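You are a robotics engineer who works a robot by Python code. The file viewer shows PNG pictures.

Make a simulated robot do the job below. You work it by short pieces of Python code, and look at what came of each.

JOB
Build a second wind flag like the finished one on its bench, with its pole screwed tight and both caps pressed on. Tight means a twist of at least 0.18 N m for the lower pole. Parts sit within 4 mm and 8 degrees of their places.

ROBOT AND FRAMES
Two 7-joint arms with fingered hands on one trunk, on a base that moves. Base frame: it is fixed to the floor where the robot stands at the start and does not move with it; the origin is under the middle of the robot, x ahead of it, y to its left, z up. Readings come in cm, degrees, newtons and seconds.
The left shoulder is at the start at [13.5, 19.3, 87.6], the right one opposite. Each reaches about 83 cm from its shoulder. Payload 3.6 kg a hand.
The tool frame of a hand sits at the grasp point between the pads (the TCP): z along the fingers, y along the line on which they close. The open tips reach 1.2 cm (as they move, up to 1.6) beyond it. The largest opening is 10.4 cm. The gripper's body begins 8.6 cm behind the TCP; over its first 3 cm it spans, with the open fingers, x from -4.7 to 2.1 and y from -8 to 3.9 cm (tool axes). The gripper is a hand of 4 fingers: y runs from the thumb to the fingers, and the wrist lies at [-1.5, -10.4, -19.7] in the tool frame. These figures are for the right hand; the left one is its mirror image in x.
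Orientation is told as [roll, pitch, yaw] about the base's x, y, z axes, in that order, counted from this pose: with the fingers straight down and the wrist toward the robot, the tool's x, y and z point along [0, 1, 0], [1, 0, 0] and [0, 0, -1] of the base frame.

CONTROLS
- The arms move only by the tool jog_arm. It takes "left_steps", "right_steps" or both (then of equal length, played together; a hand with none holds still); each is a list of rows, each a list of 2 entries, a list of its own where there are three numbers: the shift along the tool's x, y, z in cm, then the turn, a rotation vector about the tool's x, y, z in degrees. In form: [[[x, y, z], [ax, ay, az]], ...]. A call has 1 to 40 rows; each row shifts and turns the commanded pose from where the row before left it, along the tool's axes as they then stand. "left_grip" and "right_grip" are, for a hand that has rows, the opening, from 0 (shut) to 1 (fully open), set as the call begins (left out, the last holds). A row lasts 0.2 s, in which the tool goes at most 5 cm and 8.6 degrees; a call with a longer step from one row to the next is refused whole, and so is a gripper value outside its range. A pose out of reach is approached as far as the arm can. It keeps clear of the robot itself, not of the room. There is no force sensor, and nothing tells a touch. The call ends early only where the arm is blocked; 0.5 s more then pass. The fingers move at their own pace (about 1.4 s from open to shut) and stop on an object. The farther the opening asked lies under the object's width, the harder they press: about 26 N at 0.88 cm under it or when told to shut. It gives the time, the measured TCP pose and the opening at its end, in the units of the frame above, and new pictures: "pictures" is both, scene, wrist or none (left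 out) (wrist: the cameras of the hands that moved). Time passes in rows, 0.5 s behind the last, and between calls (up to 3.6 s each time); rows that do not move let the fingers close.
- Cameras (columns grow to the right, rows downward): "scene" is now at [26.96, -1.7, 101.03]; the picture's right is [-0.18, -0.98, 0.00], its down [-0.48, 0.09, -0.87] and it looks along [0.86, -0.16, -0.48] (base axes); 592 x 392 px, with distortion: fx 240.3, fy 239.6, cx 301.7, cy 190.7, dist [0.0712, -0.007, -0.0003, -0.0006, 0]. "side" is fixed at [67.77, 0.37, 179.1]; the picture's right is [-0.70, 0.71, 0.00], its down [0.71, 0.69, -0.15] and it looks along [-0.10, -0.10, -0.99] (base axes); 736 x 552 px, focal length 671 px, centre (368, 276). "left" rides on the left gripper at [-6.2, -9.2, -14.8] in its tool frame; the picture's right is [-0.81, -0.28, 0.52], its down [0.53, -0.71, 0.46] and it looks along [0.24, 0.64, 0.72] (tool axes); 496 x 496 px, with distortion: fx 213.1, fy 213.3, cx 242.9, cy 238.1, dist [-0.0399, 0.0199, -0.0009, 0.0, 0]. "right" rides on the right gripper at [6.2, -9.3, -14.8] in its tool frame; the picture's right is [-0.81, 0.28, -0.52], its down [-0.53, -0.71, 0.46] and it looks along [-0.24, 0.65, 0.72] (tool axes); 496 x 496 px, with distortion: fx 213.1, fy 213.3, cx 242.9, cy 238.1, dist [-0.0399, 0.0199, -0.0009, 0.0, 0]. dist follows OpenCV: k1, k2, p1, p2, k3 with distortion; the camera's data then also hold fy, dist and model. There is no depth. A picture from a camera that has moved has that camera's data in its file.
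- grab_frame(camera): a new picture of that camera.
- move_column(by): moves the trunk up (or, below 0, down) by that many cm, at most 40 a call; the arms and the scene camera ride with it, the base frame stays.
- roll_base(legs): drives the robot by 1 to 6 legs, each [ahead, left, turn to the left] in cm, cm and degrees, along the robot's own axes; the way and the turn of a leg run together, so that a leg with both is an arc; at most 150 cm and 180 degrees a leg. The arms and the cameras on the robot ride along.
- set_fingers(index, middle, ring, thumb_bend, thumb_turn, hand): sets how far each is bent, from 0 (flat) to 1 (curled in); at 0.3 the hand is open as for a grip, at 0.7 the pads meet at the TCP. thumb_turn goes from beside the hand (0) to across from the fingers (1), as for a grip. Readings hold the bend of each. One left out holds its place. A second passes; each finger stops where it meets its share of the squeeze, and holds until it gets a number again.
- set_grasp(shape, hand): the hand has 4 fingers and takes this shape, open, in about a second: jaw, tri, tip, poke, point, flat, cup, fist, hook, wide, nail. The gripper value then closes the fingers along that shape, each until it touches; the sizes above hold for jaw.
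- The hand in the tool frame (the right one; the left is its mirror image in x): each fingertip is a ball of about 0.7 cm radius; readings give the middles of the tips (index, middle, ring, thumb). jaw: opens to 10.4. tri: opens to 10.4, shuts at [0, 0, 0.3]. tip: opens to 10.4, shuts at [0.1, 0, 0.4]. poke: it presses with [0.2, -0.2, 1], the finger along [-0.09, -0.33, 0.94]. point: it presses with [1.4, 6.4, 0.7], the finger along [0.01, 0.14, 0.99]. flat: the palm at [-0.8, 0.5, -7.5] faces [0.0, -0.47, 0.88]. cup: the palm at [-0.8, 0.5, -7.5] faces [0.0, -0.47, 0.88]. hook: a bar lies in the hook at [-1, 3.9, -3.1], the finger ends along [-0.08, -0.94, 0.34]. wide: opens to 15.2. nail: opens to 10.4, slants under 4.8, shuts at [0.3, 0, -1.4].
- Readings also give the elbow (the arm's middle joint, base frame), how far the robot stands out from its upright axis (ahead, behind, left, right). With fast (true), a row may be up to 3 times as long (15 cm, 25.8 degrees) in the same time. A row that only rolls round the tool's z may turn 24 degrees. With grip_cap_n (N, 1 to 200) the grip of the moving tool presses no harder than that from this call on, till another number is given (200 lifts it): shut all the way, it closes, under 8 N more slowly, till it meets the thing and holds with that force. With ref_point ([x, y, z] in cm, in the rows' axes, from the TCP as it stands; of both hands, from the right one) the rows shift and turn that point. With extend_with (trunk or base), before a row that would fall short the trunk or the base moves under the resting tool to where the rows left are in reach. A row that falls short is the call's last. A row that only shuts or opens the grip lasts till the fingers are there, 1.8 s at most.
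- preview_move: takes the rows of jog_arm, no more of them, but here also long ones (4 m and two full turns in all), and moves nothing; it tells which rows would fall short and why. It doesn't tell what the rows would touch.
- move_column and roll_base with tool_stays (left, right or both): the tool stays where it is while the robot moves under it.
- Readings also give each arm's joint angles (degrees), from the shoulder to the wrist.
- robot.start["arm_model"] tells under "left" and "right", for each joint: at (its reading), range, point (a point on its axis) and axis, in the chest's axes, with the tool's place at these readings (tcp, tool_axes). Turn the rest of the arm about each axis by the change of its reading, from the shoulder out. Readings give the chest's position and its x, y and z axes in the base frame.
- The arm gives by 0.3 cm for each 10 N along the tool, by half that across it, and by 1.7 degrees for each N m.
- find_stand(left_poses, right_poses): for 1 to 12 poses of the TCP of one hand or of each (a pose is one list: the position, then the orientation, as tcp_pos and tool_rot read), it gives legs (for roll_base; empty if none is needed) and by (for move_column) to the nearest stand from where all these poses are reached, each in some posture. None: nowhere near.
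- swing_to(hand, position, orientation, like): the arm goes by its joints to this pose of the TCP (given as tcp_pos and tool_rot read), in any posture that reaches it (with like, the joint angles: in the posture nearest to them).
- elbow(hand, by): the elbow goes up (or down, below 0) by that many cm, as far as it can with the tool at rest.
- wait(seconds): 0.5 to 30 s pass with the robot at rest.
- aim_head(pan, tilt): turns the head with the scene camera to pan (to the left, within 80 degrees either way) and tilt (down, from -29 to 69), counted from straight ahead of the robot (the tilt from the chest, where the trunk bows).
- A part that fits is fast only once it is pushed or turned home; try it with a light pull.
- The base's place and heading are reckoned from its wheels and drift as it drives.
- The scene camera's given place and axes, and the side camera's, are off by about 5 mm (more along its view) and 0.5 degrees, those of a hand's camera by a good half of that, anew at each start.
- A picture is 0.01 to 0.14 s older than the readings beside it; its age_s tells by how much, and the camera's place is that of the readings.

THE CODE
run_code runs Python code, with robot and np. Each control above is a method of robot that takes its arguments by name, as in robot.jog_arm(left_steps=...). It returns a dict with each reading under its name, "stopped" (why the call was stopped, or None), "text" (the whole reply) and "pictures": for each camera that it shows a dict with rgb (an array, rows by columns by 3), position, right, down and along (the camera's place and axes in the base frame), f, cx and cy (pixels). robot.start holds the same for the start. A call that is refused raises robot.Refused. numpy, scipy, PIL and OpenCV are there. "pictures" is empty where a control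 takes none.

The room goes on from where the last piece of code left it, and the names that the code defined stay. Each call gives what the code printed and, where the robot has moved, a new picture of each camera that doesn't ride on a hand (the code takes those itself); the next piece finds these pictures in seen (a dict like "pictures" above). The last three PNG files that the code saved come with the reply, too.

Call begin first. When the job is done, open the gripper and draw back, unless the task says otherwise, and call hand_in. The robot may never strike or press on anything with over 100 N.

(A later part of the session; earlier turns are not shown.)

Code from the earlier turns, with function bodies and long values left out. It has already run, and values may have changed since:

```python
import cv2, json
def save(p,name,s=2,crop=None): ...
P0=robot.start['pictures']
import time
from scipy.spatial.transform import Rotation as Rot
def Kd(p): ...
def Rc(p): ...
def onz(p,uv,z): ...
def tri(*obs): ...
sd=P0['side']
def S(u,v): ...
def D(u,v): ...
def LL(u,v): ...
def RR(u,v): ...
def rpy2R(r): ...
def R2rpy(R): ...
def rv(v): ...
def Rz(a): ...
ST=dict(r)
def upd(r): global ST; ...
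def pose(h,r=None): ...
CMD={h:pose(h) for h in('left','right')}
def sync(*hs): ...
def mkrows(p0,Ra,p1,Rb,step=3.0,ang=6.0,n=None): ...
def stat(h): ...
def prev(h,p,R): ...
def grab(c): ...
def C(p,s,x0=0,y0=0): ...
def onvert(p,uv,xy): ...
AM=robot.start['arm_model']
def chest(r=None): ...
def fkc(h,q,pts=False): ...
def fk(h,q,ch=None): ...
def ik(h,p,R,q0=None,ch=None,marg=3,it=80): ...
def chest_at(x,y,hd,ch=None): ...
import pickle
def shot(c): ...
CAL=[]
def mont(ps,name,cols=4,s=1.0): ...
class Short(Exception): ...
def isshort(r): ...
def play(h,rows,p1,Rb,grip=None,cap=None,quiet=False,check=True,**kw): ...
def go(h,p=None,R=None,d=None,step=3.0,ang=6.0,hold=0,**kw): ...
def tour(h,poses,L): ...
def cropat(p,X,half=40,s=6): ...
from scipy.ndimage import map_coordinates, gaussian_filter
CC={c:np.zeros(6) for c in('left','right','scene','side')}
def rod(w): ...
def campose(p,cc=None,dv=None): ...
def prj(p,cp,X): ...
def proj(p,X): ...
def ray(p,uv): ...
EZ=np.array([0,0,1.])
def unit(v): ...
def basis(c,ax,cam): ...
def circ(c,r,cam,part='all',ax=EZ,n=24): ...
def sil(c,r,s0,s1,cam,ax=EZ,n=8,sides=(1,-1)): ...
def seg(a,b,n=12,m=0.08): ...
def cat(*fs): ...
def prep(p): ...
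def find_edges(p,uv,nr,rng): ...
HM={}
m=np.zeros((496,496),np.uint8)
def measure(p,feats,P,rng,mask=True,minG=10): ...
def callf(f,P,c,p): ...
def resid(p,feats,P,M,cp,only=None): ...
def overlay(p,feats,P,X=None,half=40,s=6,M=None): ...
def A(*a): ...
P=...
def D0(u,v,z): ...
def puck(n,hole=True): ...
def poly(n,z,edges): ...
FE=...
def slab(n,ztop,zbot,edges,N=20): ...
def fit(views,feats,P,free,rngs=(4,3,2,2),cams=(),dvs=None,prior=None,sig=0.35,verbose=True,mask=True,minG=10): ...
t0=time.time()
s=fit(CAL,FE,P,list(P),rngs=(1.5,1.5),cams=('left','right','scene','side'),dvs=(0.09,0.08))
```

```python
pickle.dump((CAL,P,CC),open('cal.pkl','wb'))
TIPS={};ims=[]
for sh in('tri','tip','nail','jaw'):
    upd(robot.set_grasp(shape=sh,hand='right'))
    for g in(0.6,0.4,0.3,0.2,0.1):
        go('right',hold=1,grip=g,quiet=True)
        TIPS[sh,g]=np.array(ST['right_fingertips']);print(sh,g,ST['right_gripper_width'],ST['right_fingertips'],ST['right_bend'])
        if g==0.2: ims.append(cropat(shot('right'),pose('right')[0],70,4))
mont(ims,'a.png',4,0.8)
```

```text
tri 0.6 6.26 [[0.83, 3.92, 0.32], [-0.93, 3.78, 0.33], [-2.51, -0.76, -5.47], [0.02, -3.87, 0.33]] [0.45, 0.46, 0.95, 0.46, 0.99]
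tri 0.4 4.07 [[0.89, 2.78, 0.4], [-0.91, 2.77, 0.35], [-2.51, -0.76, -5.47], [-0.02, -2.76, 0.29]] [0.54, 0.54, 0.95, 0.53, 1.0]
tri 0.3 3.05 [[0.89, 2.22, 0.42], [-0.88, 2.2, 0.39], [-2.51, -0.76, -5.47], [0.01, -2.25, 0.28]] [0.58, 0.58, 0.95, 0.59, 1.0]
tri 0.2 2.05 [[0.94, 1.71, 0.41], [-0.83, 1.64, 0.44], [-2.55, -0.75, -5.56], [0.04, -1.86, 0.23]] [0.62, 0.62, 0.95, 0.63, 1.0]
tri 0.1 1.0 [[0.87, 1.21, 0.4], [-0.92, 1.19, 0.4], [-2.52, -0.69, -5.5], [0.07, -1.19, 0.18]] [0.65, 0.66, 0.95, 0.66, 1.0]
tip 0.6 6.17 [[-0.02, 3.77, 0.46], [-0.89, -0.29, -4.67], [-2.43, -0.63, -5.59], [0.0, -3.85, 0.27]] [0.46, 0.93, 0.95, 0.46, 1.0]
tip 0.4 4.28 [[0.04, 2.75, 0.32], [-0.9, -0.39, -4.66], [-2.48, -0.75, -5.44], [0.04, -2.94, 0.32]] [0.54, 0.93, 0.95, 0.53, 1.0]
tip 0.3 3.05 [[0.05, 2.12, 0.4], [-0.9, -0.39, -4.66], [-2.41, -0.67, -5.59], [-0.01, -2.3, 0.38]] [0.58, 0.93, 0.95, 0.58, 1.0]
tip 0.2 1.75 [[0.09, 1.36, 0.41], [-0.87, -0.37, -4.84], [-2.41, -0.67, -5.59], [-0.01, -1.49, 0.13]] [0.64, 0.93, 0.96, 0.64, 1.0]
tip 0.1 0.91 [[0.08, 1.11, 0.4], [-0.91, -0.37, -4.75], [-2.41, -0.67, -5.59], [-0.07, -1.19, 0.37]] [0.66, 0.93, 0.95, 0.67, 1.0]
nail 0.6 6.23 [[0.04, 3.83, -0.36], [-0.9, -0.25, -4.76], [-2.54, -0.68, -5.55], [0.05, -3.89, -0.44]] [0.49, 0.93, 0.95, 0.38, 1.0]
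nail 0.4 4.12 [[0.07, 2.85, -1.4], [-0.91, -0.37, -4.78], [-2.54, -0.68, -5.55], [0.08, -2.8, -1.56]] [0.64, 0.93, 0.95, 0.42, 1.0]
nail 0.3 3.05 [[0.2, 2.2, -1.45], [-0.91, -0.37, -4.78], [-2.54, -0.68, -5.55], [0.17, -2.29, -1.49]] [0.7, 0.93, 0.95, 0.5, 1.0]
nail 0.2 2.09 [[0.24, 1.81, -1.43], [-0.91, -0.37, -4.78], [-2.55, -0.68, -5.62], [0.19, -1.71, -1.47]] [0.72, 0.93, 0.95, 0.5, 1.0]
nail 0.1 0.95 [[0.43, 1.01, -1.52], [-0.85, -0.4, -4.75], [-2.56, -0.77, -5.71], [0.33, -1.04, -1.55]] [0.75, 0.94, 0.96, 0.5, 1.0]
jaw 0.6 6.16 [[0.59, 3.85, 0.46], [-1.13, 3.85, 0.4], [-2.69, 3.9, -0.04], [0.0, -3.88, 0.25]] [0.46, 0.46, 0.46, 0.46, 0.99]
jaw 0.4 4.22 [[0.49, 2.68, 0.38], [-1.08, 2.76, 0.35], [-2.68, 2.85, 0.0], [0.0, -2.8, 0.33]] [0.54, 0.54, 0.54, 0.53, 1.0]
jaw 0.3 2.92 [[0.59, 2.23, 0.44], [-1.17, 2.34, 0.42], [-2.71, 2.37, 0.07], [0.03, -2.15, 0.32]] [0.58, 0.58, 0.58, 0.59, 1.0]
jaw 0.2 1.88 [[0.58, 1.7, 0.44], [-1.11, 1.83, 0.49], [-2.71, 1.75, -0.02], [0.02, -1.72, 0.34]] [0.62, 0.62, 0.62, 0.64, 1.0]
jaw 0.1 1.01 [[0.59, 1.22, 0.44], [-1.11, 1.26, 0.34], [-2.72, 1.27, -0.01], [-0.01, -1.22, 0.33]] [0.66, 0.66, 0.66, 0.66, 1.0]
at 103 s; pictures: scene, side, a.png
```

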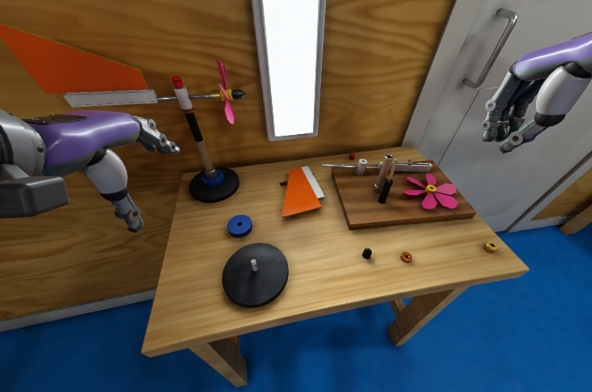

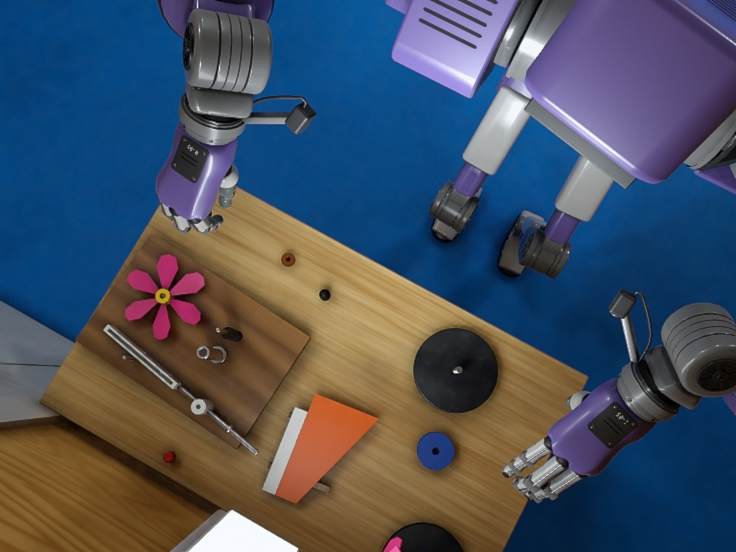

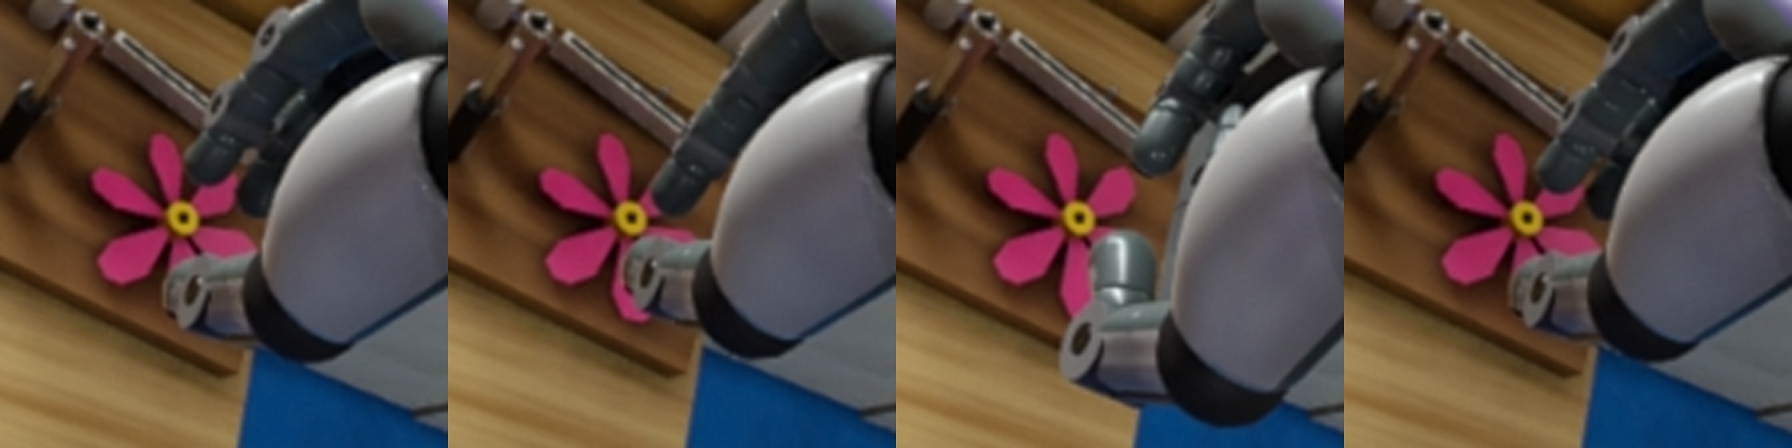

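```python
ZB=P['zb'][0]
NB=unit([0.961,0.277,0]);TB=np.cross(EZ,NB)
def pts_seg(a,b,r,n=None):
    a=A(*a);b=A(*b);n=n or int(np.linalg.norm(b-a)/1.0)+2
    return np.c_[np.linspace(a,b,n),np.full(n,r)]
fx=A(79.5,25.1)
OBS={}
OBS['fin']=np.vstack([pts_seg([*fx,76],[*fx,103],1.1),pts_seg([83.6,13.8,99.3],[74.6,43,99.3],1.0),pts_seg([78.6,30.4,104.5],[74,45.5,110.5],0.5),pts_seg([74,45.5,101],[74,45.5,110.5],0.5),pts_seg([76,38,101],[76,38,107],0.5)]+
   [pts_seg([82.4,17.4,99.3],A(82.4,17.4,99.3)+6.5*(np.cos(t)*A(0.95,0.3,0)+np.sin(t)*EZ),0.8) for t in np.arange(0,6.28,0.4)])
OBS['low']=pts_seg([*P['low'][:2],77],[*P['low'][:2],86.3],0.9)
OBS['up']=np.vstack([pts_seg([*P['up'][:2],77],[*P['up'][:2],83],0.85),pts_seg([*P['up'][:2],83],[*P['up'][:2],89.5],0.3)])
OBS['stud']=pts_seg([*P['base'][:2],76],[*P['base'][:2],79],0.5)
OBS['boom']=pts_seg([86.8,-3.5,79.5],[90,-33,79.5],1.3)
def bodypts(h,p,R,q=None,w=None):
    s=1 if h=='right' else -1
    w=(ST[h+'_gripper_width'] if w is None else w)/2+0.7
    L=[pts_seg([0,-w,0.3],[0,-w-0.6,-2.5],0.8),pts_seg([0,-w-0.6,-2.5],[0.3,-4.5,-8],1.5),pts_seg([0.3,-4.5,-8],[-1,-5,-11],2.5)]
    for x in(0.8,-1,-2.8): L+=[pts_seg([x,w,0.3],[x*1.2,max(w,3.4)+0.5,-3],0.8),pts_seg([x*1.2,max(w,3.4)+0.5,-3],[x*1.2,3,-7.5],1.1)]
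    L+=[pts_seg([-1.2,0.5,-9],[-1.5,-6.5,-15],3.8),pts_seg([-1.5,-8,-17],[-1.5,-10.4,-19.7],5.5),A([6.4,-9.8,-15.5,2.4])]
    B=np.vstack(L);B[:,0]*=s;B[:,:3]=B[:,:3]@R.T+p
    if q is not None:
        Ps=fk(h,q)[2];B=np.vstack([B,pts_seg(Ps[5],Ps[3],7.0,10),pts_seg(Ps[3],Ps[1],7.0,8)])
    return B
def dist(Aa,Bb): return (np.linalg.norm(Aa[:,None,:3]-Bb[None,:,:3],axis=2)-Aa[:,None,3]-Bb[None,:,3]).min()
def other(h): return 'left' if h=='right' else 'right'
def clear(h,p,R,q=None,w=None,ignore=(),ob=None):
    R=rpy2R(R) if np.shape(R)==(3,) else R
    B=bodypts(h,A(*p),R,q,w);d={k:dist(B,v) for k,v in OBS.items() if k not in ignore}
    nn=B[:,:3]@NB;tt=B[:,:3]@TB
    dn=np.maximum(np.maximum(48.5-nn,tt-11.4),np.maximum(-61.3-tt,0));d['bench']=(np.where(B[:,2]>ZB,np.hypot(dn,B[:,2]-ZB),np.where(dn>0,dn,B[:,2]-ZB))-B[:,3]).min()
    d['wall']=(93.5-nn-B[:,3]-np.where((tt>-27)&(tt<-9)&(B[:,2]>78),5,0)).min()
    o=other(h);d['other']=dist(B,bodypts(o,*pose(o),ST[o+'_joint angles']) if ob is None else ob)
    for k in ignore: d.pop(k,None)
    return d
def worst(d,n=2): return [(k,round(float(v),1)) for k,v in sorted(d.items(),key=lambda x:x[1])[:n]]
def pathclear(h,p1,Rb,n=8,**kw):
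    p0,Ra=CMD[h];Rb=rpy2R(Rb) if np.shape(Rb)==(3,) else Rb;w=Rot.from_matrix(Ra.T@Rb).as_rotvec(degrees=True);q=ST[h+'_joint angles'];out={}
    for t in np.linspace(0,1,n+1)[1:]:
        p=p0+t*(A(*p1)-p0);R=Ra@rv(w*t);q,e=ik(h,p,R,q)
        for k,v in clear(h,p,R,q,**kw).items(): out[k]=min(out.get(k,99),v)
    return out
def sgo(h,p=None,R=None,d=None,marg=1.5,ignore=(),**kw):
    p1=(A(*p) if p is not None else CMD[h][0])+(A(*d) if d is not None else 0);Rb=CMD[h][1] if R is None else R
    c=pathclear(h,p1,Rb,ignore=ignore)
    if min(c.values())<marg: raise Short('PREVIEW clearance '+str(worst(c)))
    return go(h,p1,Rb,**kw)
def camtool(h):
    p=[v for v in CAL if v['cam']==h][0];c,Rm=campose(p,None,np.zeros(6));pt,Rt=pose(h,p['st'])
    L=[]
    for p in CAL:
        if p['cam']==h:
            c,Rm=campose(p,None,np.zeros(6));pt,Rt=pose(h,p['st']);L.append(np.r_[Rt.T@(c-pt),Rot.from_matrix(Rt.T@Rm).as_rotvec()])
    L=np.array(L);m=L.mean(0);return m[:3],Rot.from_rotvec(m[3:]).as_matrix()
CT={h:camtool(h) for h in('left','right')};print(CT)
def lookposes(h,X,az,el,D,ob=None,marg=2.0,ignore=(),pix=None,rolls=range(-90,91,15),top=5):
    """camera at X + D*(dir az,el); returns feasible tool poses"""
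    X=A(*X);dv=A(np.cos(np.radians(az))*np.cos(np.radians(el)),np.sin(np.radians(az))*np.cos(np.radians(el)),np.sin(np.radians(el)))
    c=X+D*dv;out=[];s=1 if h=='left' else -1
    for (px,py) in pix or [(0.55,-0.1),(0.3,-0.55),(0.65,-0.5),(0,-0.6),(0.75,0.25),(-0.35,-0.65)]:
        vt=CT[h][1]@unit([s*px,py,1])
        up_t=A(0,0.6,-0.8);e2=unit(up_t-(up_t@vt)*vt);Bt=np.c_[vt,e2,np.cross(vt,e2)]
        vw=-dv;e2=unit(EZ-(EZ@vw)*vw);Bw=np.c_[vw,e2,np.cross(vw,e2)]
        for ro in rolls:
            R=rv(vw*ro)@Bw@Bt.T;p=c-R@CT[h][0]
            if min(clear(h,p,R,None,ignore=ignore,ob=ob).values())<marg: continue
            q,e=ik(h,p,R,marg=6,it=40)
            if e>0.1: continue
            d=clear(h,p,R,q,ignore=ignore,ob=ob)
            if min(d.values())<marg: continue
            rg=np.array(AM[h]['range']);jm=np.minimum(q-rg[:,0],rg[:,1]-q).min()
            out.append((min(min(d.values()),6)+min(jm,25)/5-np.hypot(px,py)*2,p,R2rpy(R),worst(d),q.round(),(px,py)))
    out.sort(key=lambda x:-x[0])
    for o in out[:top]: print(*o[1:])
    return out
for h in('left','right'): print(worst(clear(h,*pose(h),ST[h+'_joint angles']),4))
t0=time.time()
o=lookposes('right',[57.4,9,79],-60,25,18)
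print(time.time()-t0)
```

```text
{'left': (array([ -6.22,  -9.44, -15.16]), array([[-0.81,  0.53,  0.24],
       [-0.28, -0.71,  0.64],
       [ 0.52,  0.45,  0.73]])), 'right': (array([  6.03,  -9.15, -14.73]), array([[-0.81, -0.53, -0.24],
       [ 0.28, -0.71,  0.64],
       [-0.52,  0.45,  0.73]]))}
[('fin', 11.4), ('stud', 19.8), ('bench', 21.1), ('other', 24.5)]
[('up', 16.2), ('low', 20.3), ('other', 24.5), ('bench', 26.7)]
[52.85  7.9  89.06] [ -73.76   -4.95 -165.25] [('up', 7.7), ('stud', 9.2)] [-60. 139.  66.  98.  -6.  66.  -9.] (0.75, 0.25)
1.5091123580932617
at 103 s; pictures: none, as the robot has not moved
```

```python
FS={k:FE[k] for k in('base','stud','vane','board','nose','bench','washer','blue')}
def truepose(p):
    h=p['cam'];pr,Rr_=pose(h,p['st']);dv=p.get('dv',np.zeros(6));return pr+dv[:3],rod(dv[3:])@Rr_
def loc(h,feats=None,show=True,dvs=(0.09,0.08)):
    p=shot(h);fit([p],feats or FS,P,[],rngs=(3,2,1.5),dvs=dvs,verbose=show)
    if show: print('dv',p['dv'],'true',truepose(p)[0],R2rpy(truepose(p)[1]))
    return p
upd(robot.set_grasp(shape='tri',hand='left'))
sgo('left',[*P['blue'][:2],86],[0,0,-10],grip=0.72)
sgo('left',[*P['blue'][:2],79],[0,0,-10],hold=1)
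p=loc('left');print(ST['left_fingertips'])
save(overlay(p,FS,P,s=2),'a.png',1)
```

```text
left p [68.63 15.27 85.94] rpy [  0.1  -0.1 -10. ] err [ 0.36  0.12 -0.06] [ 0.08 -0.12  0.  ] w 7.6 q [104.0, 36.8, -74.1, 106.7, 52.5, -70.3, 42.5]
left p [68.47 15.18 78.63] rpy [ 0.1 -0.2 -9.9] err [ 0.2   0.03 -0.37] [ 0.06 -0.21  0.1 ] w 7.6 q [97.0, 36.4, -78.0, 103.7, 44.3, -62.9, 44.1]
rng 1.5 n 100 med|r| 0.176 frac>1px 0.03
dv [-0.06 -0.09  0.1   0.05  0.02 -0.04] true [68.41 15.09 78.73] [ 0.15 -0.17 -9.94]
[[-0.88, 4.49, 0.35], [0.92, 4.36, 0.49], [2.46, -0.7, -5.49], [-0.04, -4.45, 0.22]]
at 107 s; pictures: scene, side, a.png
```

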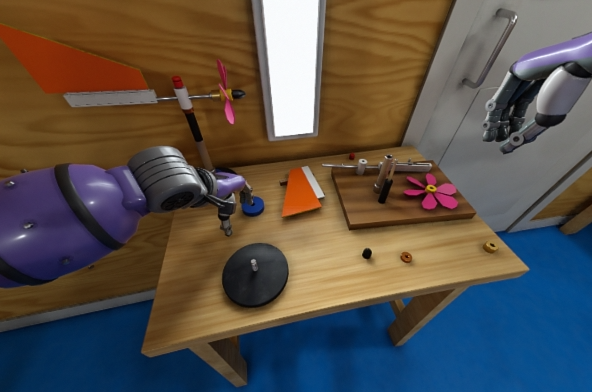

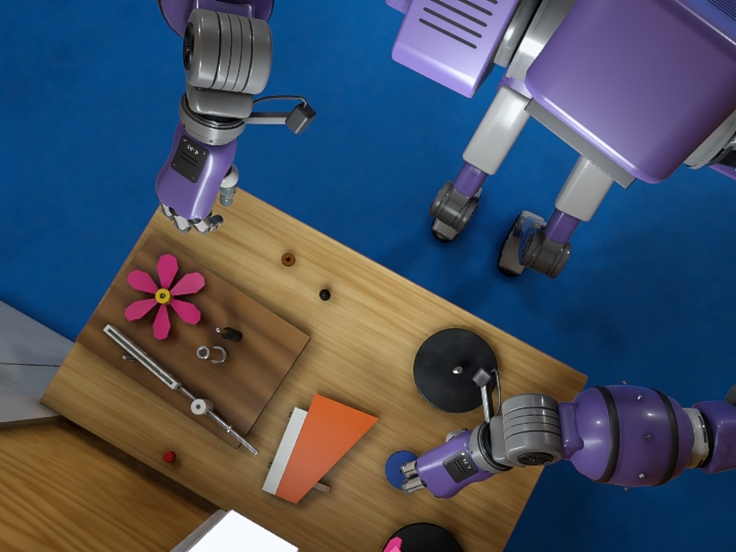

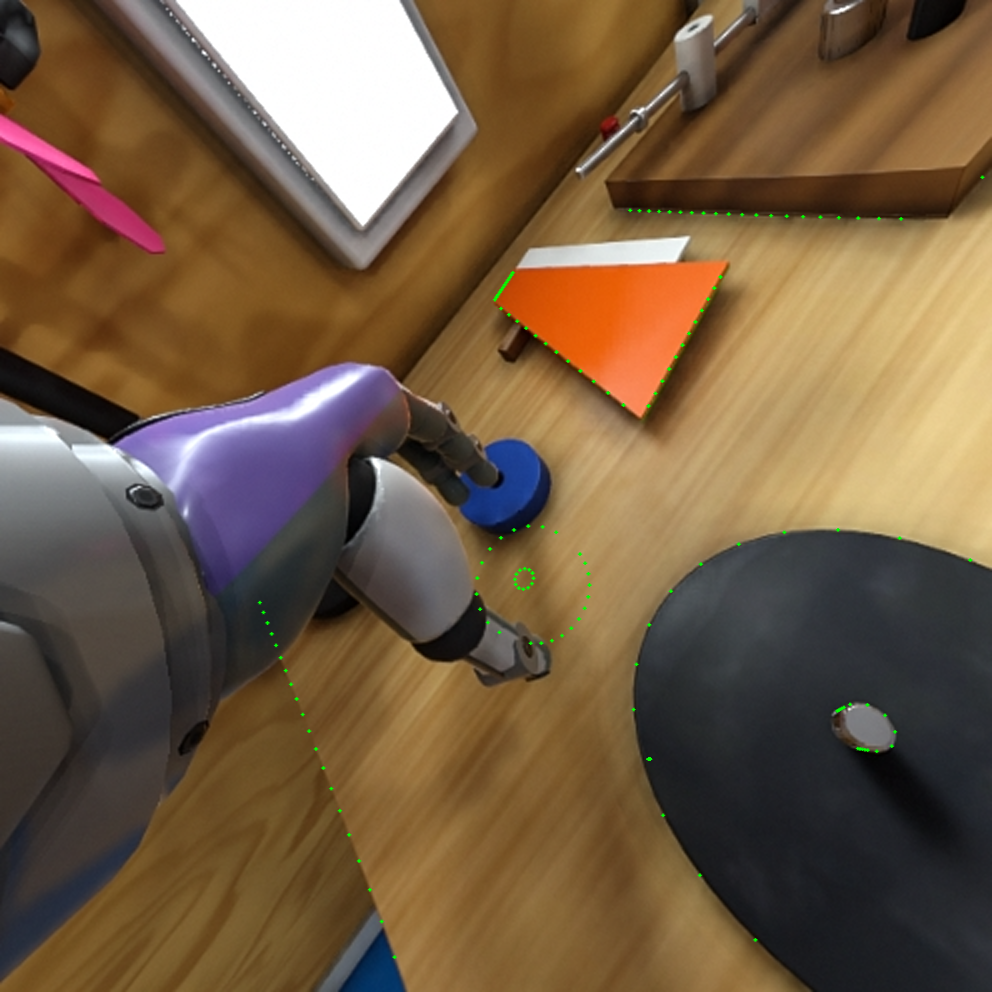

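```python
s0=shot('side');upd(robot.wait(seconds=2));s1=shot('side');p=shot('left');sc1=shot('scene')
print(np.abs(s0['rgb'].astype(int)-s1['rgb'])[440:500,370:440].max())
X=onz(s1,(402,469.5),ZB+1.5);print(X,onz(p,(248,238),ZB+1.5))
P['blue'][:2]=X[:2]
FS.pop('blue');p=loc('left')
fit([p,s1],{'blue':FE['blue']},P,[('blue',(0,1))],rngs=(4,3,2,1.5));print(P['blue'])
mont([overlay(p,FE,P,[*P['blue'][:2],ZB+1],50,5),overlay(s1,FE,P,[*P['blue'][:2],ZB+1],50,5)],'a.png')
save(np.clip(np.abs(CAL[27]['rgb'].astype(float)-s1['rgb'])*3,0,255).astype(np.uint8),'b.png',1)
```

```text
102
[73.72 13.53 75.79] [74.47 13.45 75.79]
rng 1.5 n 95 med|r| 0.171 frac>1px 0.03
dv [-0.06 -0.09  0.09  0.04  0.02 -0.04] true [68.4  15.08 78.75] [  0.14  -0.27 -10.04]
rng 1.5 n 21 med|r| 0.378 frac>1px 0.14
[73.79 13.52  2.76  1.51  0.51]
at 109 s; pictures: scene, side, a.png, b.png
```

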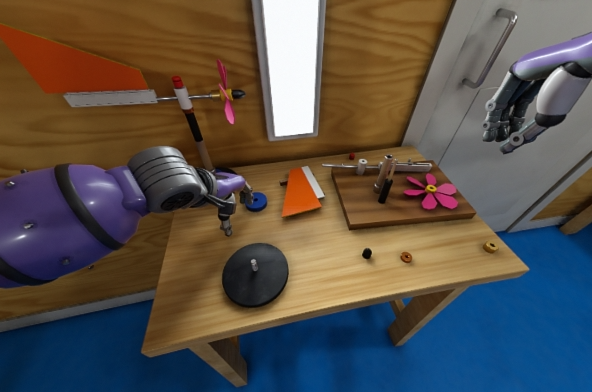

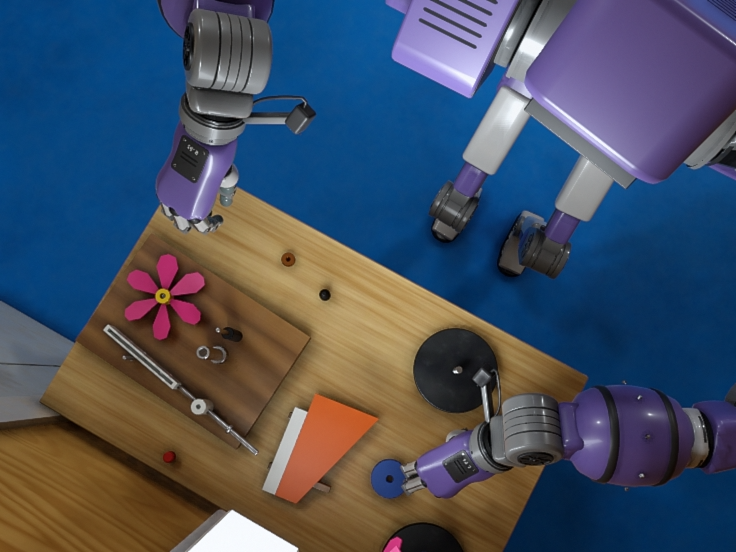

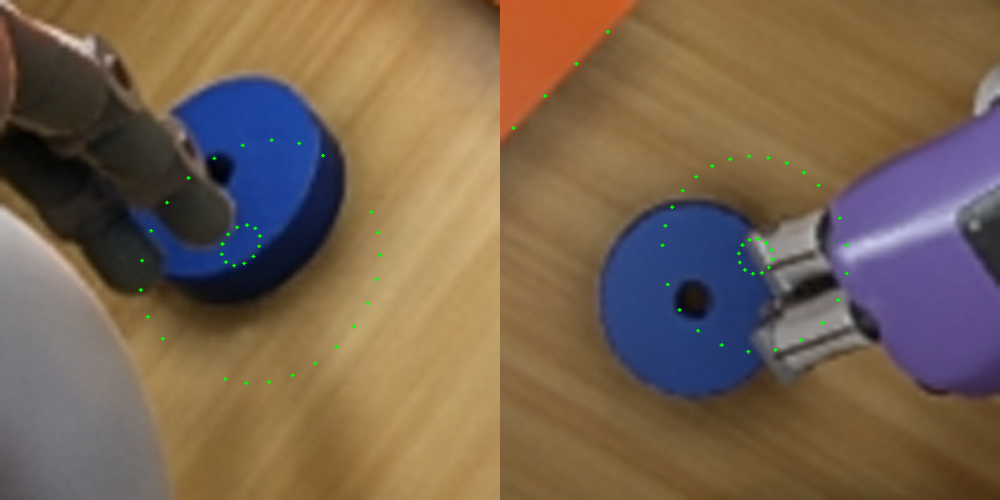

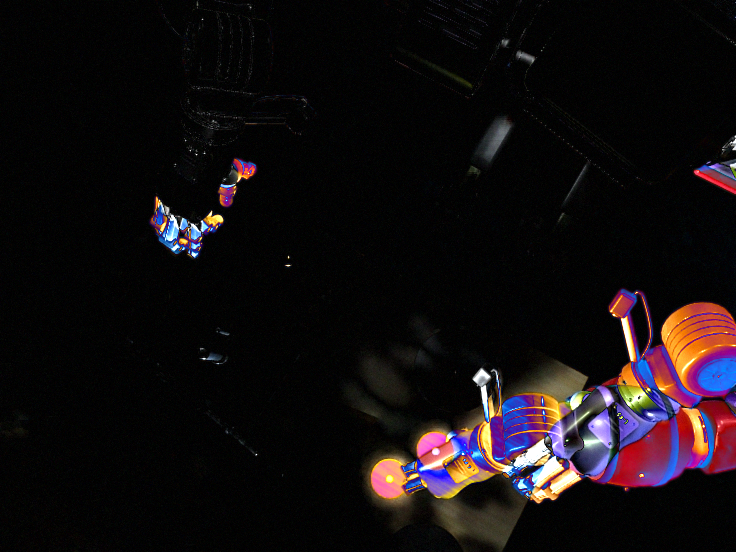

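```python
def bluepos(s):
    im=s['rgb'].astype(int);m=((im[...,2]>im[...,0]+35)&(im[...,2]>im[...,1]+25));m[:420]=0;m[:,500:]=0;m[:,:300]=0
    v,u=np.nonzero(m);return u.mean().round(2),v.mean().round(2),len(u)
print(bluepos(s1))
for i in range(2):
    upd(robot.wait(seconds=2));s1=shot('side');print(bluepos(s1))
P['blue'][:2]=onz(s1,(388.5,479),ZB+1.5)[:2]
p=loc('left')
fit([p,s1],{'blue':FE['blue']},P,[('blue',(0,1))],rngs=(4,3,2,1.5));print(P['blue'])
mont([overlay(p,FE,P,[*P['blue'][:2],ZB+1],50,5),overlay(s1,FE,P,[*P['blue'][:2],ZB+1],50,5)],'a.png')
for yaw in(-10,-25,0,15): print(yaw,worst(clear('left',[*P['blue'][:2],75.7],[0,0,yaw],ik('left',[*P['blue'][:2],75.7],[0,0,yaw])[0]),3))
```

```text
(np.float64(418.89), np.float64(470.69), 2330)
(np.float64(418.84), np.float64(470.61), 2328)
(np.float64(418.93), np.float64(470.66), 2331)
rng 1.5 n 95 med|r| 0.182 frac>1px 0.03
dv [-0.06 -0.09  0.1   0.04  0.03 -0.04] true [68.4  15.08 78.76] [  0.14  -0.26 -10.04]
rng 1.5 n 50 med|r| 0.122 frac>1px 0.04
[76.04 13.06  2.76  1.51  0.51]
-10 [('bench', 0.3), ('fin', 2.9), ('wall', 5.7)]
-25 [('bench', 0.3), ('fin', 2.3), ('wall', 4.7)]
0 [('bench', 0.3), ('fin', 3.3), ('wall', 6.2)]
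15 [('bench', 0.3), ('fin', 3.9), ('wall', 5.7)]
at 113 s; pictures: scene, side, a.png
```

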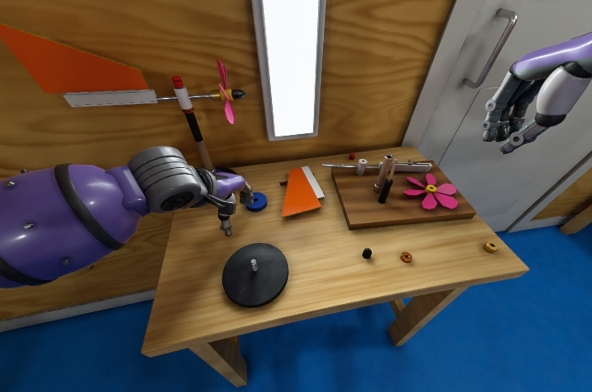

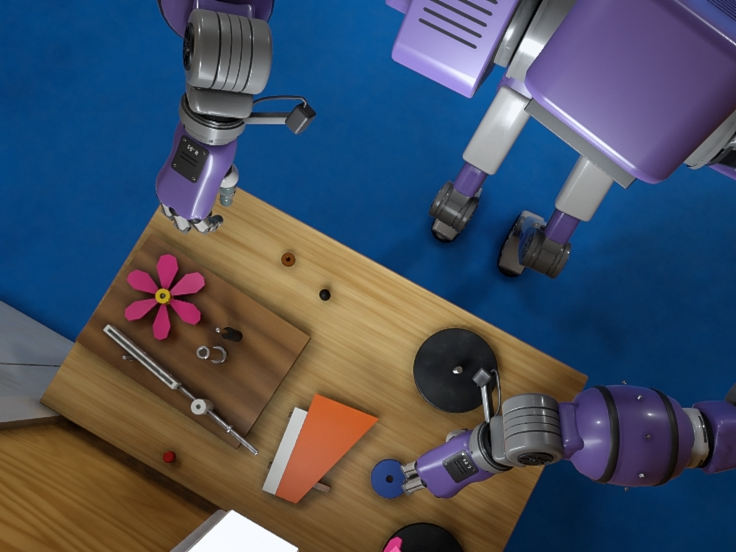

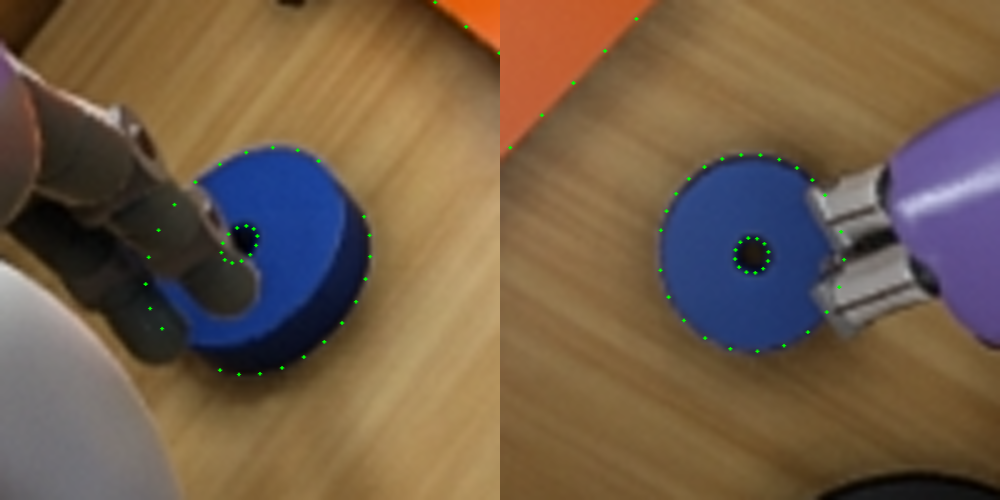

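```python
sgo('left',[68.3,13.5,79.5],[0,0,15])
sgo('left',[*P['blue'][:2],79],[0,0,15],hold=1,step=2)
p=loc('left');fit([p],{'blue':FE['blue']},P,[('blue',(0,1))],rngs=(4,3,2,1.5));print(P['blue'])
save(overlay(p,FE,P,s=2),'a.png',1)
```

```text
left p [68.56 13.52 79.39] rpy [-0.3 -0.1 15.2] err [ 0.26  0.02 -0.11] [-0.26 -0.17  0.2 ] w 7.6 q [95.6, 28.4, -76.7, 105.4, 31.8, -83.3, 71.7]
left p [76.07 12.95 78.89] rpy [-0.2 -0.1 15.1] err [ 0.03 -0.11 -0.11] [-0.17 -0.15  0.1 ] w 7.6 q [98.7, 18.1, -76.3, 83.2, 34.0, -74.5, 63.8]
rng 1.5 n 62 med|r| 0.146 frac>1px 0.00
dv [-0.06  0.05  0.1  -0.03  0.03  0.07] true [76.01 13.   78.99] [-0.22 -0.07 15.17]
rng 1.5 n 26 med|r| 0.189 frac>1px 0.00
[76.03 13.06  2.76  1.51  0.51]
at 116 s; pictures: scene, side, a.png
```

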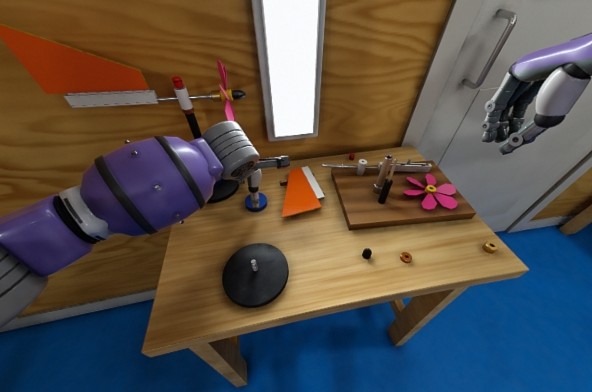

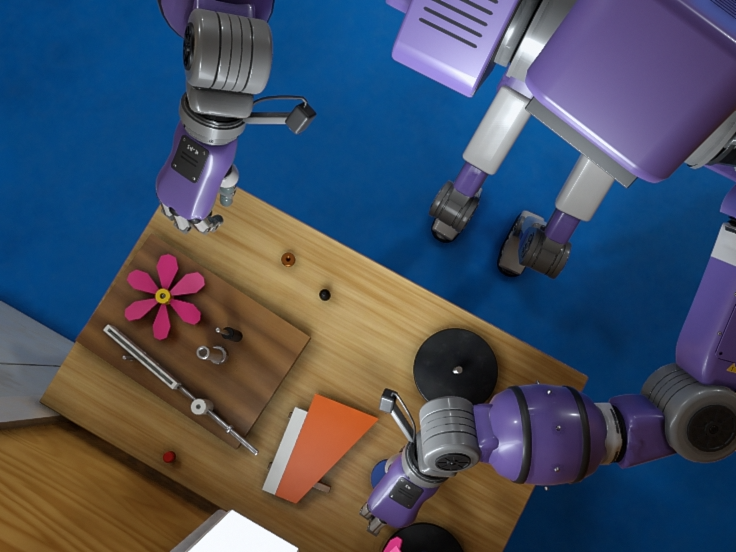

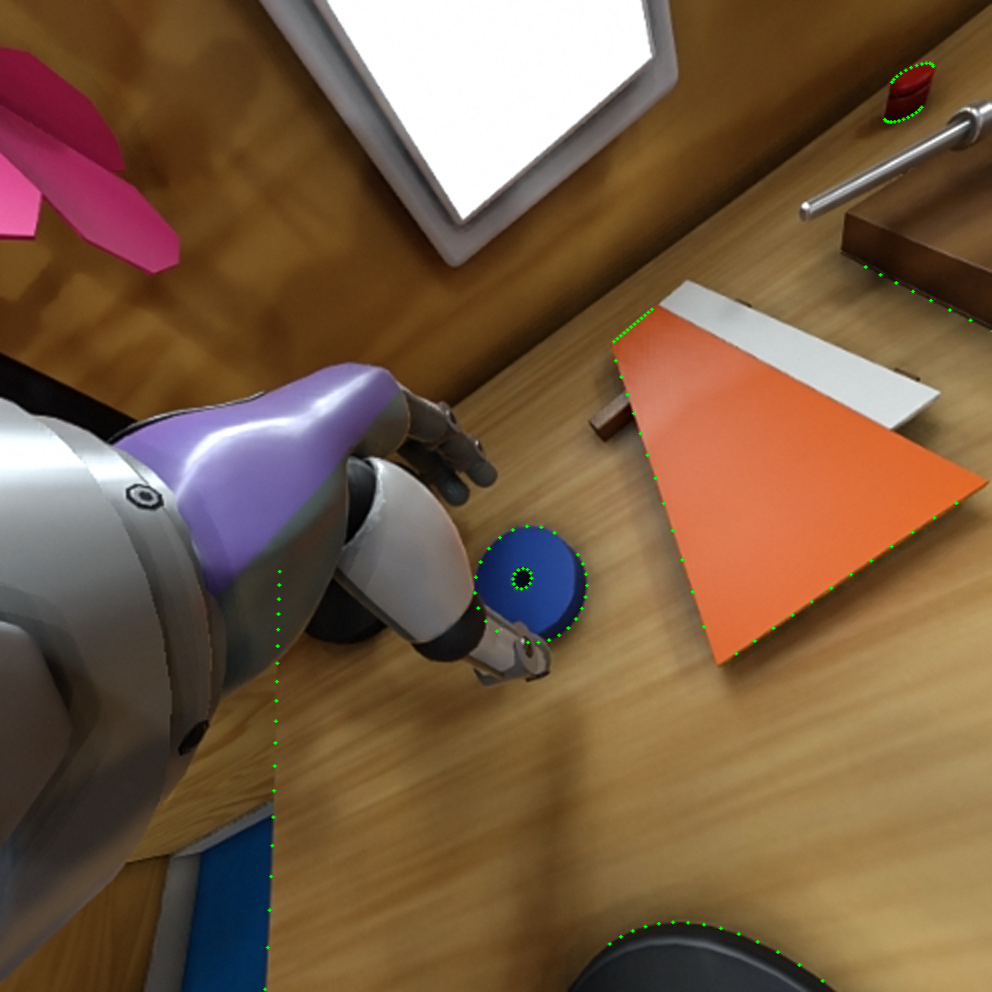

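```python
def to(h,pt,Rt=None,cur=None,**kw):
    pc,Rcur=cur or pose(h);p0,Ra=CMD[h]
    Rb=Ra if Rt is None else (rpy2R(Rt) if np.shape(Rt)==(3,) else Rt)@Rcur.T@Ra
    return go(h,p0+A(*pt)-pc,Rb,**kw)
to('left',[*P['blue'][:2],75.7],[0,0,15],cur=truepose(p),step=1,hold=1)
p=loc('left')
go('left',grip=0.0,cap=12,hold=1);print(ST['left_fingertips'])
p2=loc('left')
mont([overlay(q,FE,P,[*P['blue'][:2],ZB+1],60,5) for q in(p,p2)],'a.png')
```

```text
left p [76.17 13.13 75.68] rpy [ 0.3 -0.3 15. ] err [ 0.1   0.01 -0.03] [ 0.17 -0.33  0.17] w 7.6 q [95.8, 17.3, -77.3, 80.5, 31.0, -71.4, 64.2]
rng 1.5 n 57 med|r| 0.158 frac>1px 0.00
dv [-0.04  0.06  0.01  0.12  0.01  0.01] true [76.13 13.19 75.69] [ 0.42 -0.32 15.01]
left p [76.14 13.12 75.64] rpy [ 0.3 -0.2 15.1] err [ 0.07  0.   -0.07] [ 0.15 -0.24  0.27] w 4.87 q [95.8, 17.3, -77.3, 80.5, 31.0, -71.5, 64.2]
[[-0.82, 2.93, 0.38], [0.88, 3.05, 0.28], [2.42, -0.7, -5.64], [0.0, -3.46, 0.24]]
rng 1.5 n 56 med|r| 0.139 frac>1px 0.00
dv [-0.02  0.07  0.03  0.13  0.02  0.02] true [76.12 13.19 75.67] [ 0.43 -0.22 15.12]
at 119 s; pictures: scene, side, a.png
```

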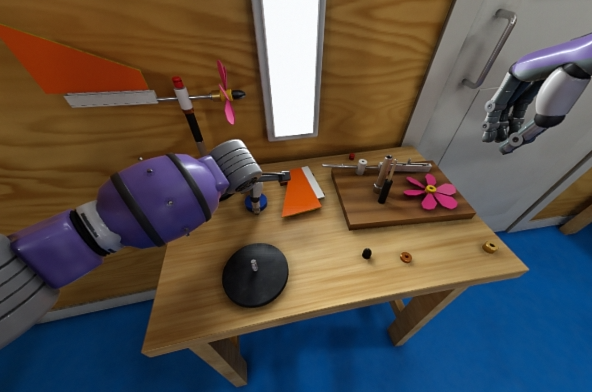

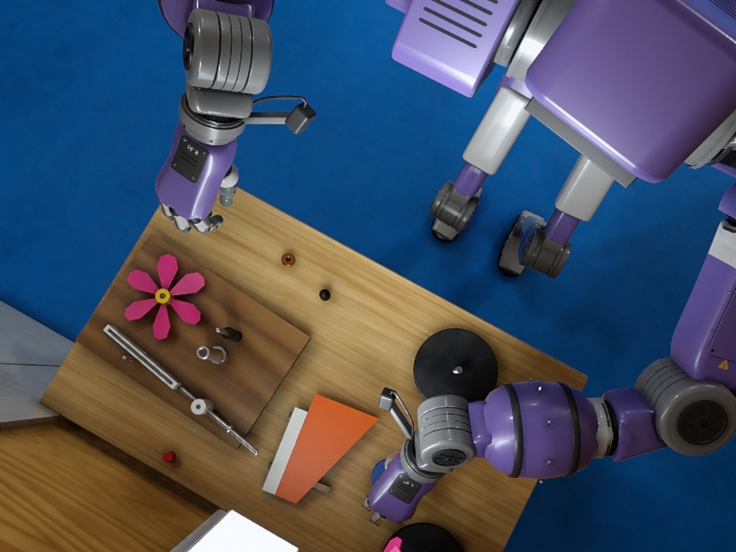

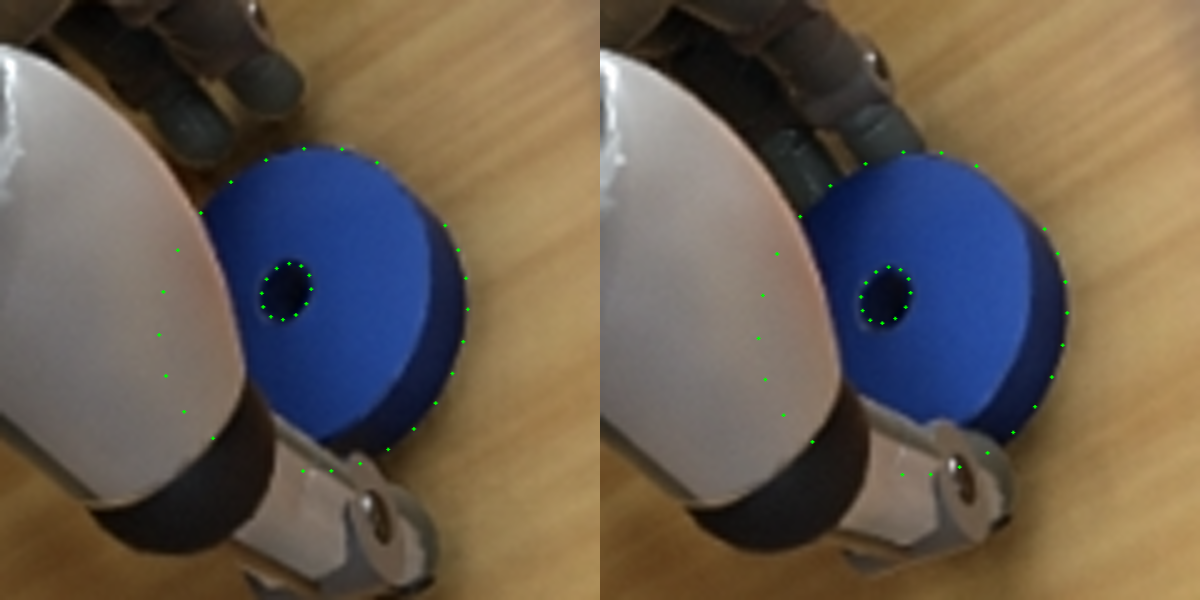

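```python
def toolof(p,h):
    if p['cam']==h: return truepose(p)
    return p.get('tp_'+h) or pose(h,p['st'])
def held(P,p,h,key='H'):
    pt,Rt=toolof(p,h);v=P[key];return pt+Rt@v[:3],Rt@rod([v[3],v[4],0])@P[key+'ax']
def sethold(p,h,X,ax=EZ,key='H'):
    pt,Rt=toolof(p,h);P[key]=np.r_[Rt.T@(A(*X)-pt),0,0];P[key+'ax']=Rt.T@ax
def f_ring(P,cam,p):
    c,ax=held(P,p,'left');v=P['blue']
    return cat(circ(c+ax*v[3],v[2],cam,'all',ax,48),circ(c,v[2],cam,'near',ax,40),circ(c+ax*v[3],v[4],cam,'all',ax,16))
def handmask(h,p,extra=()):
    """hand mask with the fingers as they stand"""
    m=np.zeros((496,496),np.uint8);s=1 if h=='right' else -1
    pol=np.array([[496,195],[450,208],[380,185],[315,172],[285,185],[280,222],[262,245],[251,275],[249,295],[255,315],[290,325],[325,295],[350,340],[390,370],[400,410],[465,496],[496,496]])
    if h=='left': pol=np.c_[486-pol[:,0],pol[:,1]];pol[pol[:,0]<0,0]=0
    cv2.fillPoly(m,[pol],1)
    pt,Rt=truepose(p);tips=np.array(p['st'][h+'_fingertips'])
    for i,t in enumerate(tips):
        if i<3: ch=[t,A(t[0]*1.1,t[1]+0.9,t[2]-2.2),A(t[0]*1.1,max(t[1]+1,3.4),-5),A(t[0]*1.1,2.5,-8)] if t[2]>-3 else [t,t]
        else: ch=[t,A(t[0],t[1]-0.6,t[2]-2.0),A(0,t[1]*0.5-2.4,-4.5)]
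        for a,b in zip(ch[:-1],ch[1:]):
            for u in np.linspace(0,1,6):
                X=pt+Rt@(a+u*(b-a));uv=proj(p,X);rr=(0.75 if i<3 else 0.85)*213/((X-campose(p)[0])@campose(p)[1][:,2])
                cv2.circle(m,(int(round(uv[0])),int(round(uv[1]))),int(round(rr)),1,-1)
    return cv2.dilate(m,np.ones((3,3),np.uint8))
def showmask(p,im,X,half,s):
    q=dict(p);q['rgb']=np.repeat(p['mask'][...,None]*255,3,2);mm=cropat(q,X,half,s)[...,0]>127
    e=cv2.morphologyEx(mm.astype(np.uint8),cv2.MORPH_GRADIENT,np.ones((2,2),np.uint8))>0;im=im.copy();im[e]=(255,0,255);return im
sethold(p2,'left',[*P['blue'][:2],ZB]);p2['mask']=handmask('left',p2)
fit([p2],{'r':f_ring},P,[('H',(0,1))],rngs=(2,1.5));print(P['H'],P['Hax'])
go('left',d=[0,0,3],step=1)
sgo('left',[66,11,83],[0,0,0])
BX=P['base'][:2].copy()
sgo('left',[*BX,82.5],[0,0,-5],hold=1)
p=shot('left');p['mask']=handmask('left',p)
fit([p],{k:FS[k] for k in('base','vane','board','bench','nose','washer')},P,[],rngs=(3,2,1.5),dvs=(0.09,0.08));print(p['dv'])
print(fit([p],{'r':f_ring},P,['H'],rngs=(2,1.5),prior={'H':[.1,.1,.1,2,2]}));print(P['H'],held(P,p,'left'),BX)
X=held(P,p,'left')[0]
save(showmask(p,overlay(p,{'r':f_ring,'b':FE['base'],'s':FE['stud']},P,X,110,4),X,110,4),'a.png',1)
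```

```text
rng 1.5 n 46 med|r| 0.173 frac>1px 0.02
[-0.09 -0.21  1.38  0.    0.  ] [ 0.01  0.   -1.  ]
left p [76.12 13.08 78.48] rpy [ 0.3 -0.2 15.1] err [ 0.05 -0.04 -0.23] [ 0.15 -0.24  0.27] w 4.56 q [97.9, 17.8, -75.5, 83.1, 33.0, -75.2, 63.2]
left p [65.85 11.02 83.03] rpy [ 0.1  0.1 -0.2] err [-0.15  0.02  0.03] [ 0.1  0.1 -0.2] w 4.48 q [98.0, 31.3, -75.0, 113.3, 39.1, -80.9, 60.6]
left p [57.35  9.05 82.47] rpy [ 0.   0.1 -4.9] err [-0.06  0.07 -0.03] [0.01 0.1  0.1 ] w 4.49 q [95.0, 36.8, -78.1, 131.7, 35.8, -86.1, 67.1]
rng 1.5 n 173 med|r| 0.106 frac>1px 0.01
[ 0.03 -0.03 -0.    0.03  0.01 -0.02]
rng 1.5 n 18 med|r| 0.890 frac>1px 0.39
({('H', 0): 0.038, ('H', 1): 0.056, ('H', 2): 0.082, ('H', 3): 1.6, ('H', 4): 1.438}, array([], dtype=float64))
[ 0.08 -0.17  1.3   1.03  2.3 ] (array([57.22,  9.12, 81.16]), array([ 0.02, -0.04,  1.  ])) [57.41  8.98]
at 123 s; pictures: scene, side, a.png
```

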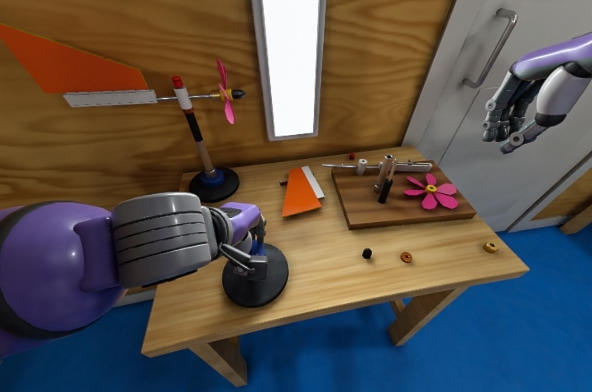

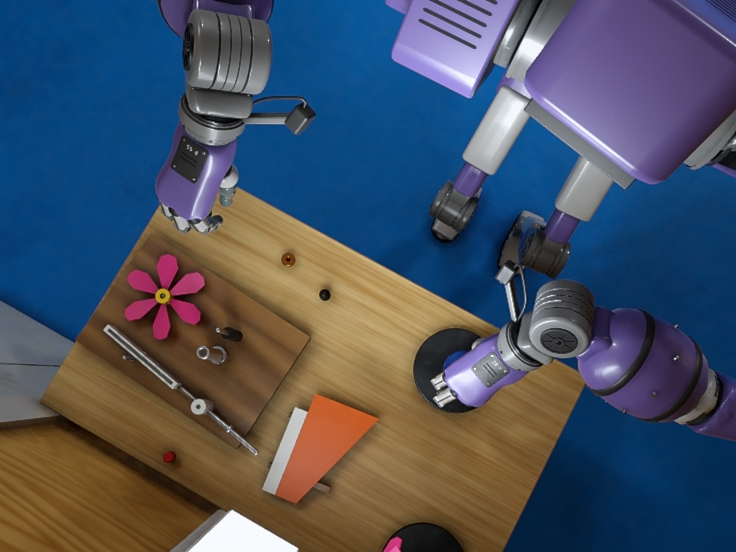

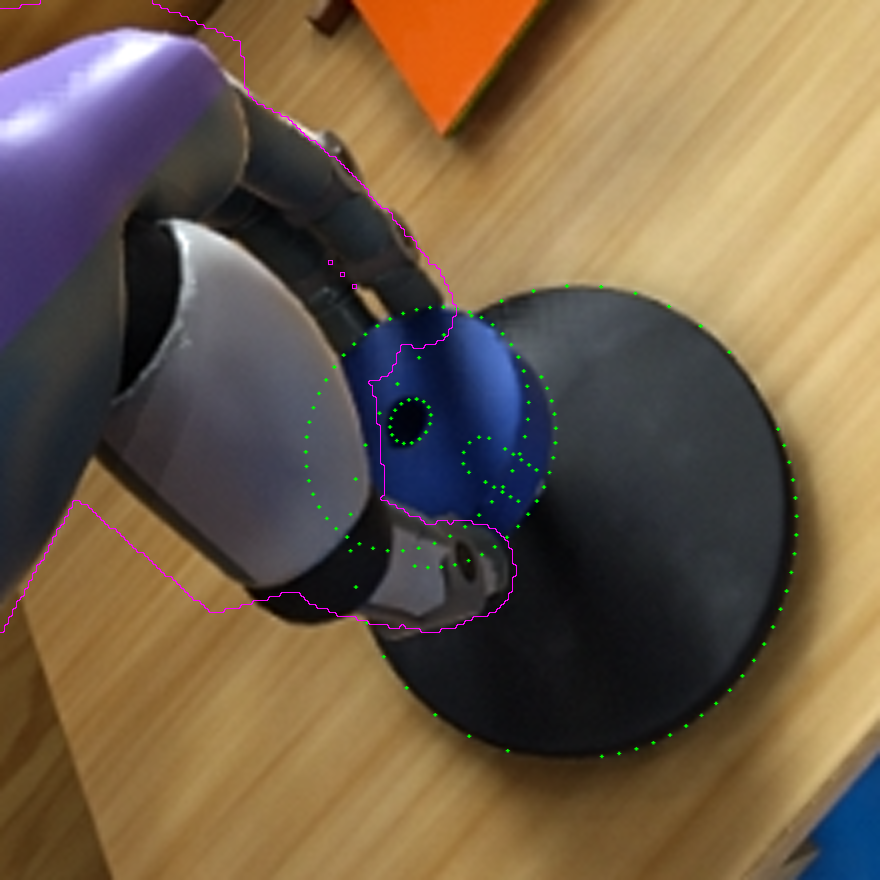

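```python
print(ST['left_fingertips'])
for az,el,D_ in((-70,25,24),(-95,25,24),(-45,25,24),(-95,35,22),(-120,25,22)):
    print(az,el,D_);o=lookposes('right',[57.4,9,81],az,el,D_,top=2)
```

```text
[[-0.87, 2.79, 0.4], [0.86, 2.8, 0.37], [2.46, -0.32, -6.54], [0.13, -3.4, 0.31]]
-70 25 24
[72.78  4.77 87.75] [-36.98 -25.58 113.19] [('up', 5.1), ('other', 7.0)] [ -47.  129.   55.  103. -150.  -18. -161.] (0.65, -0.5)
[72.07  3.96 84.23] [-34.34 -10.68 116.22] [('other', 5.3), ('up', 6.7)] [ -35.  140.   37.  103. -143.  -15. -166.] (0.3, -0.55)
-95 25 24
[67.73 -3.   81.43] [-20.51 -11.09  82.23] [('bench', 5.8), ('other', 6.6)] [ -46.  120.   52.  124. -153.   21. -144.] (0.3, -0.55)
[66.14 -4.05 78.91] [-6.81 -9.38 73.41] [('bench', 3.3), ('other', 7.7)] [ -44.  122.   47.  121. -140.   17. -142.] (0.3, -0.55)
-45 25 24
-95 35 22
[67.08 -3.82 80.04] [-0.3  -6.47 54.09] [('bench', 4.5), ('other', 8.8)] [ -44.  124.   50.  123. -143.   30. -119.] (0.65, -0.5)
[67.89 -1.13 82.2 ] [-20.99  -1.1   82.28] [('other', 4.7), ('bench', 6.6)] [ -40.  131.   51.  122. -137.   30. -151.] (0.3, -0.55)
-120 25 22
[61.68 -6.45 78.87] [-34.39  20.79  74.96] [('other', 2.3), ('bench', 2.7)] [ -46.  141.   50.  136. -145.   69. -141.] (-0.35, -0.65)
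at 123 s; pictures: none, as the robot has not moved
```

```python
sgo('right',[66,-10,97],[-10,-5,55])
sgo('right',[67.7,-3,82],[-20,-11,82],hold=1)
q=shot('right');save(q,'a.png',2);save(cropat(q,[57.4,9,81],60,8),'b.png',1)
```

```text
right p [ 66.12 -10.04  97.05] rpy [-10.   -5.1  55.3] err [ 0.12 -0.04  0.05] [ 0.08 -0.06  0.3 ] w 1.07 q [-21.0, 107.8, 62.2, 134.6, -104.9, 53.0, -152.2]
right p [67.68 -3.38 81.98] rpy [-20.1 -11.   82. ] err [-0.02 -0.38 -0.02] [-0.01 -0.1  -0.02] w 1.07 q [-48.6, 118.4, 56.9, 124.3, -144.5, 22.2, -152.7]
at 127 s; pictures: scene, side, a.png, b.png
```

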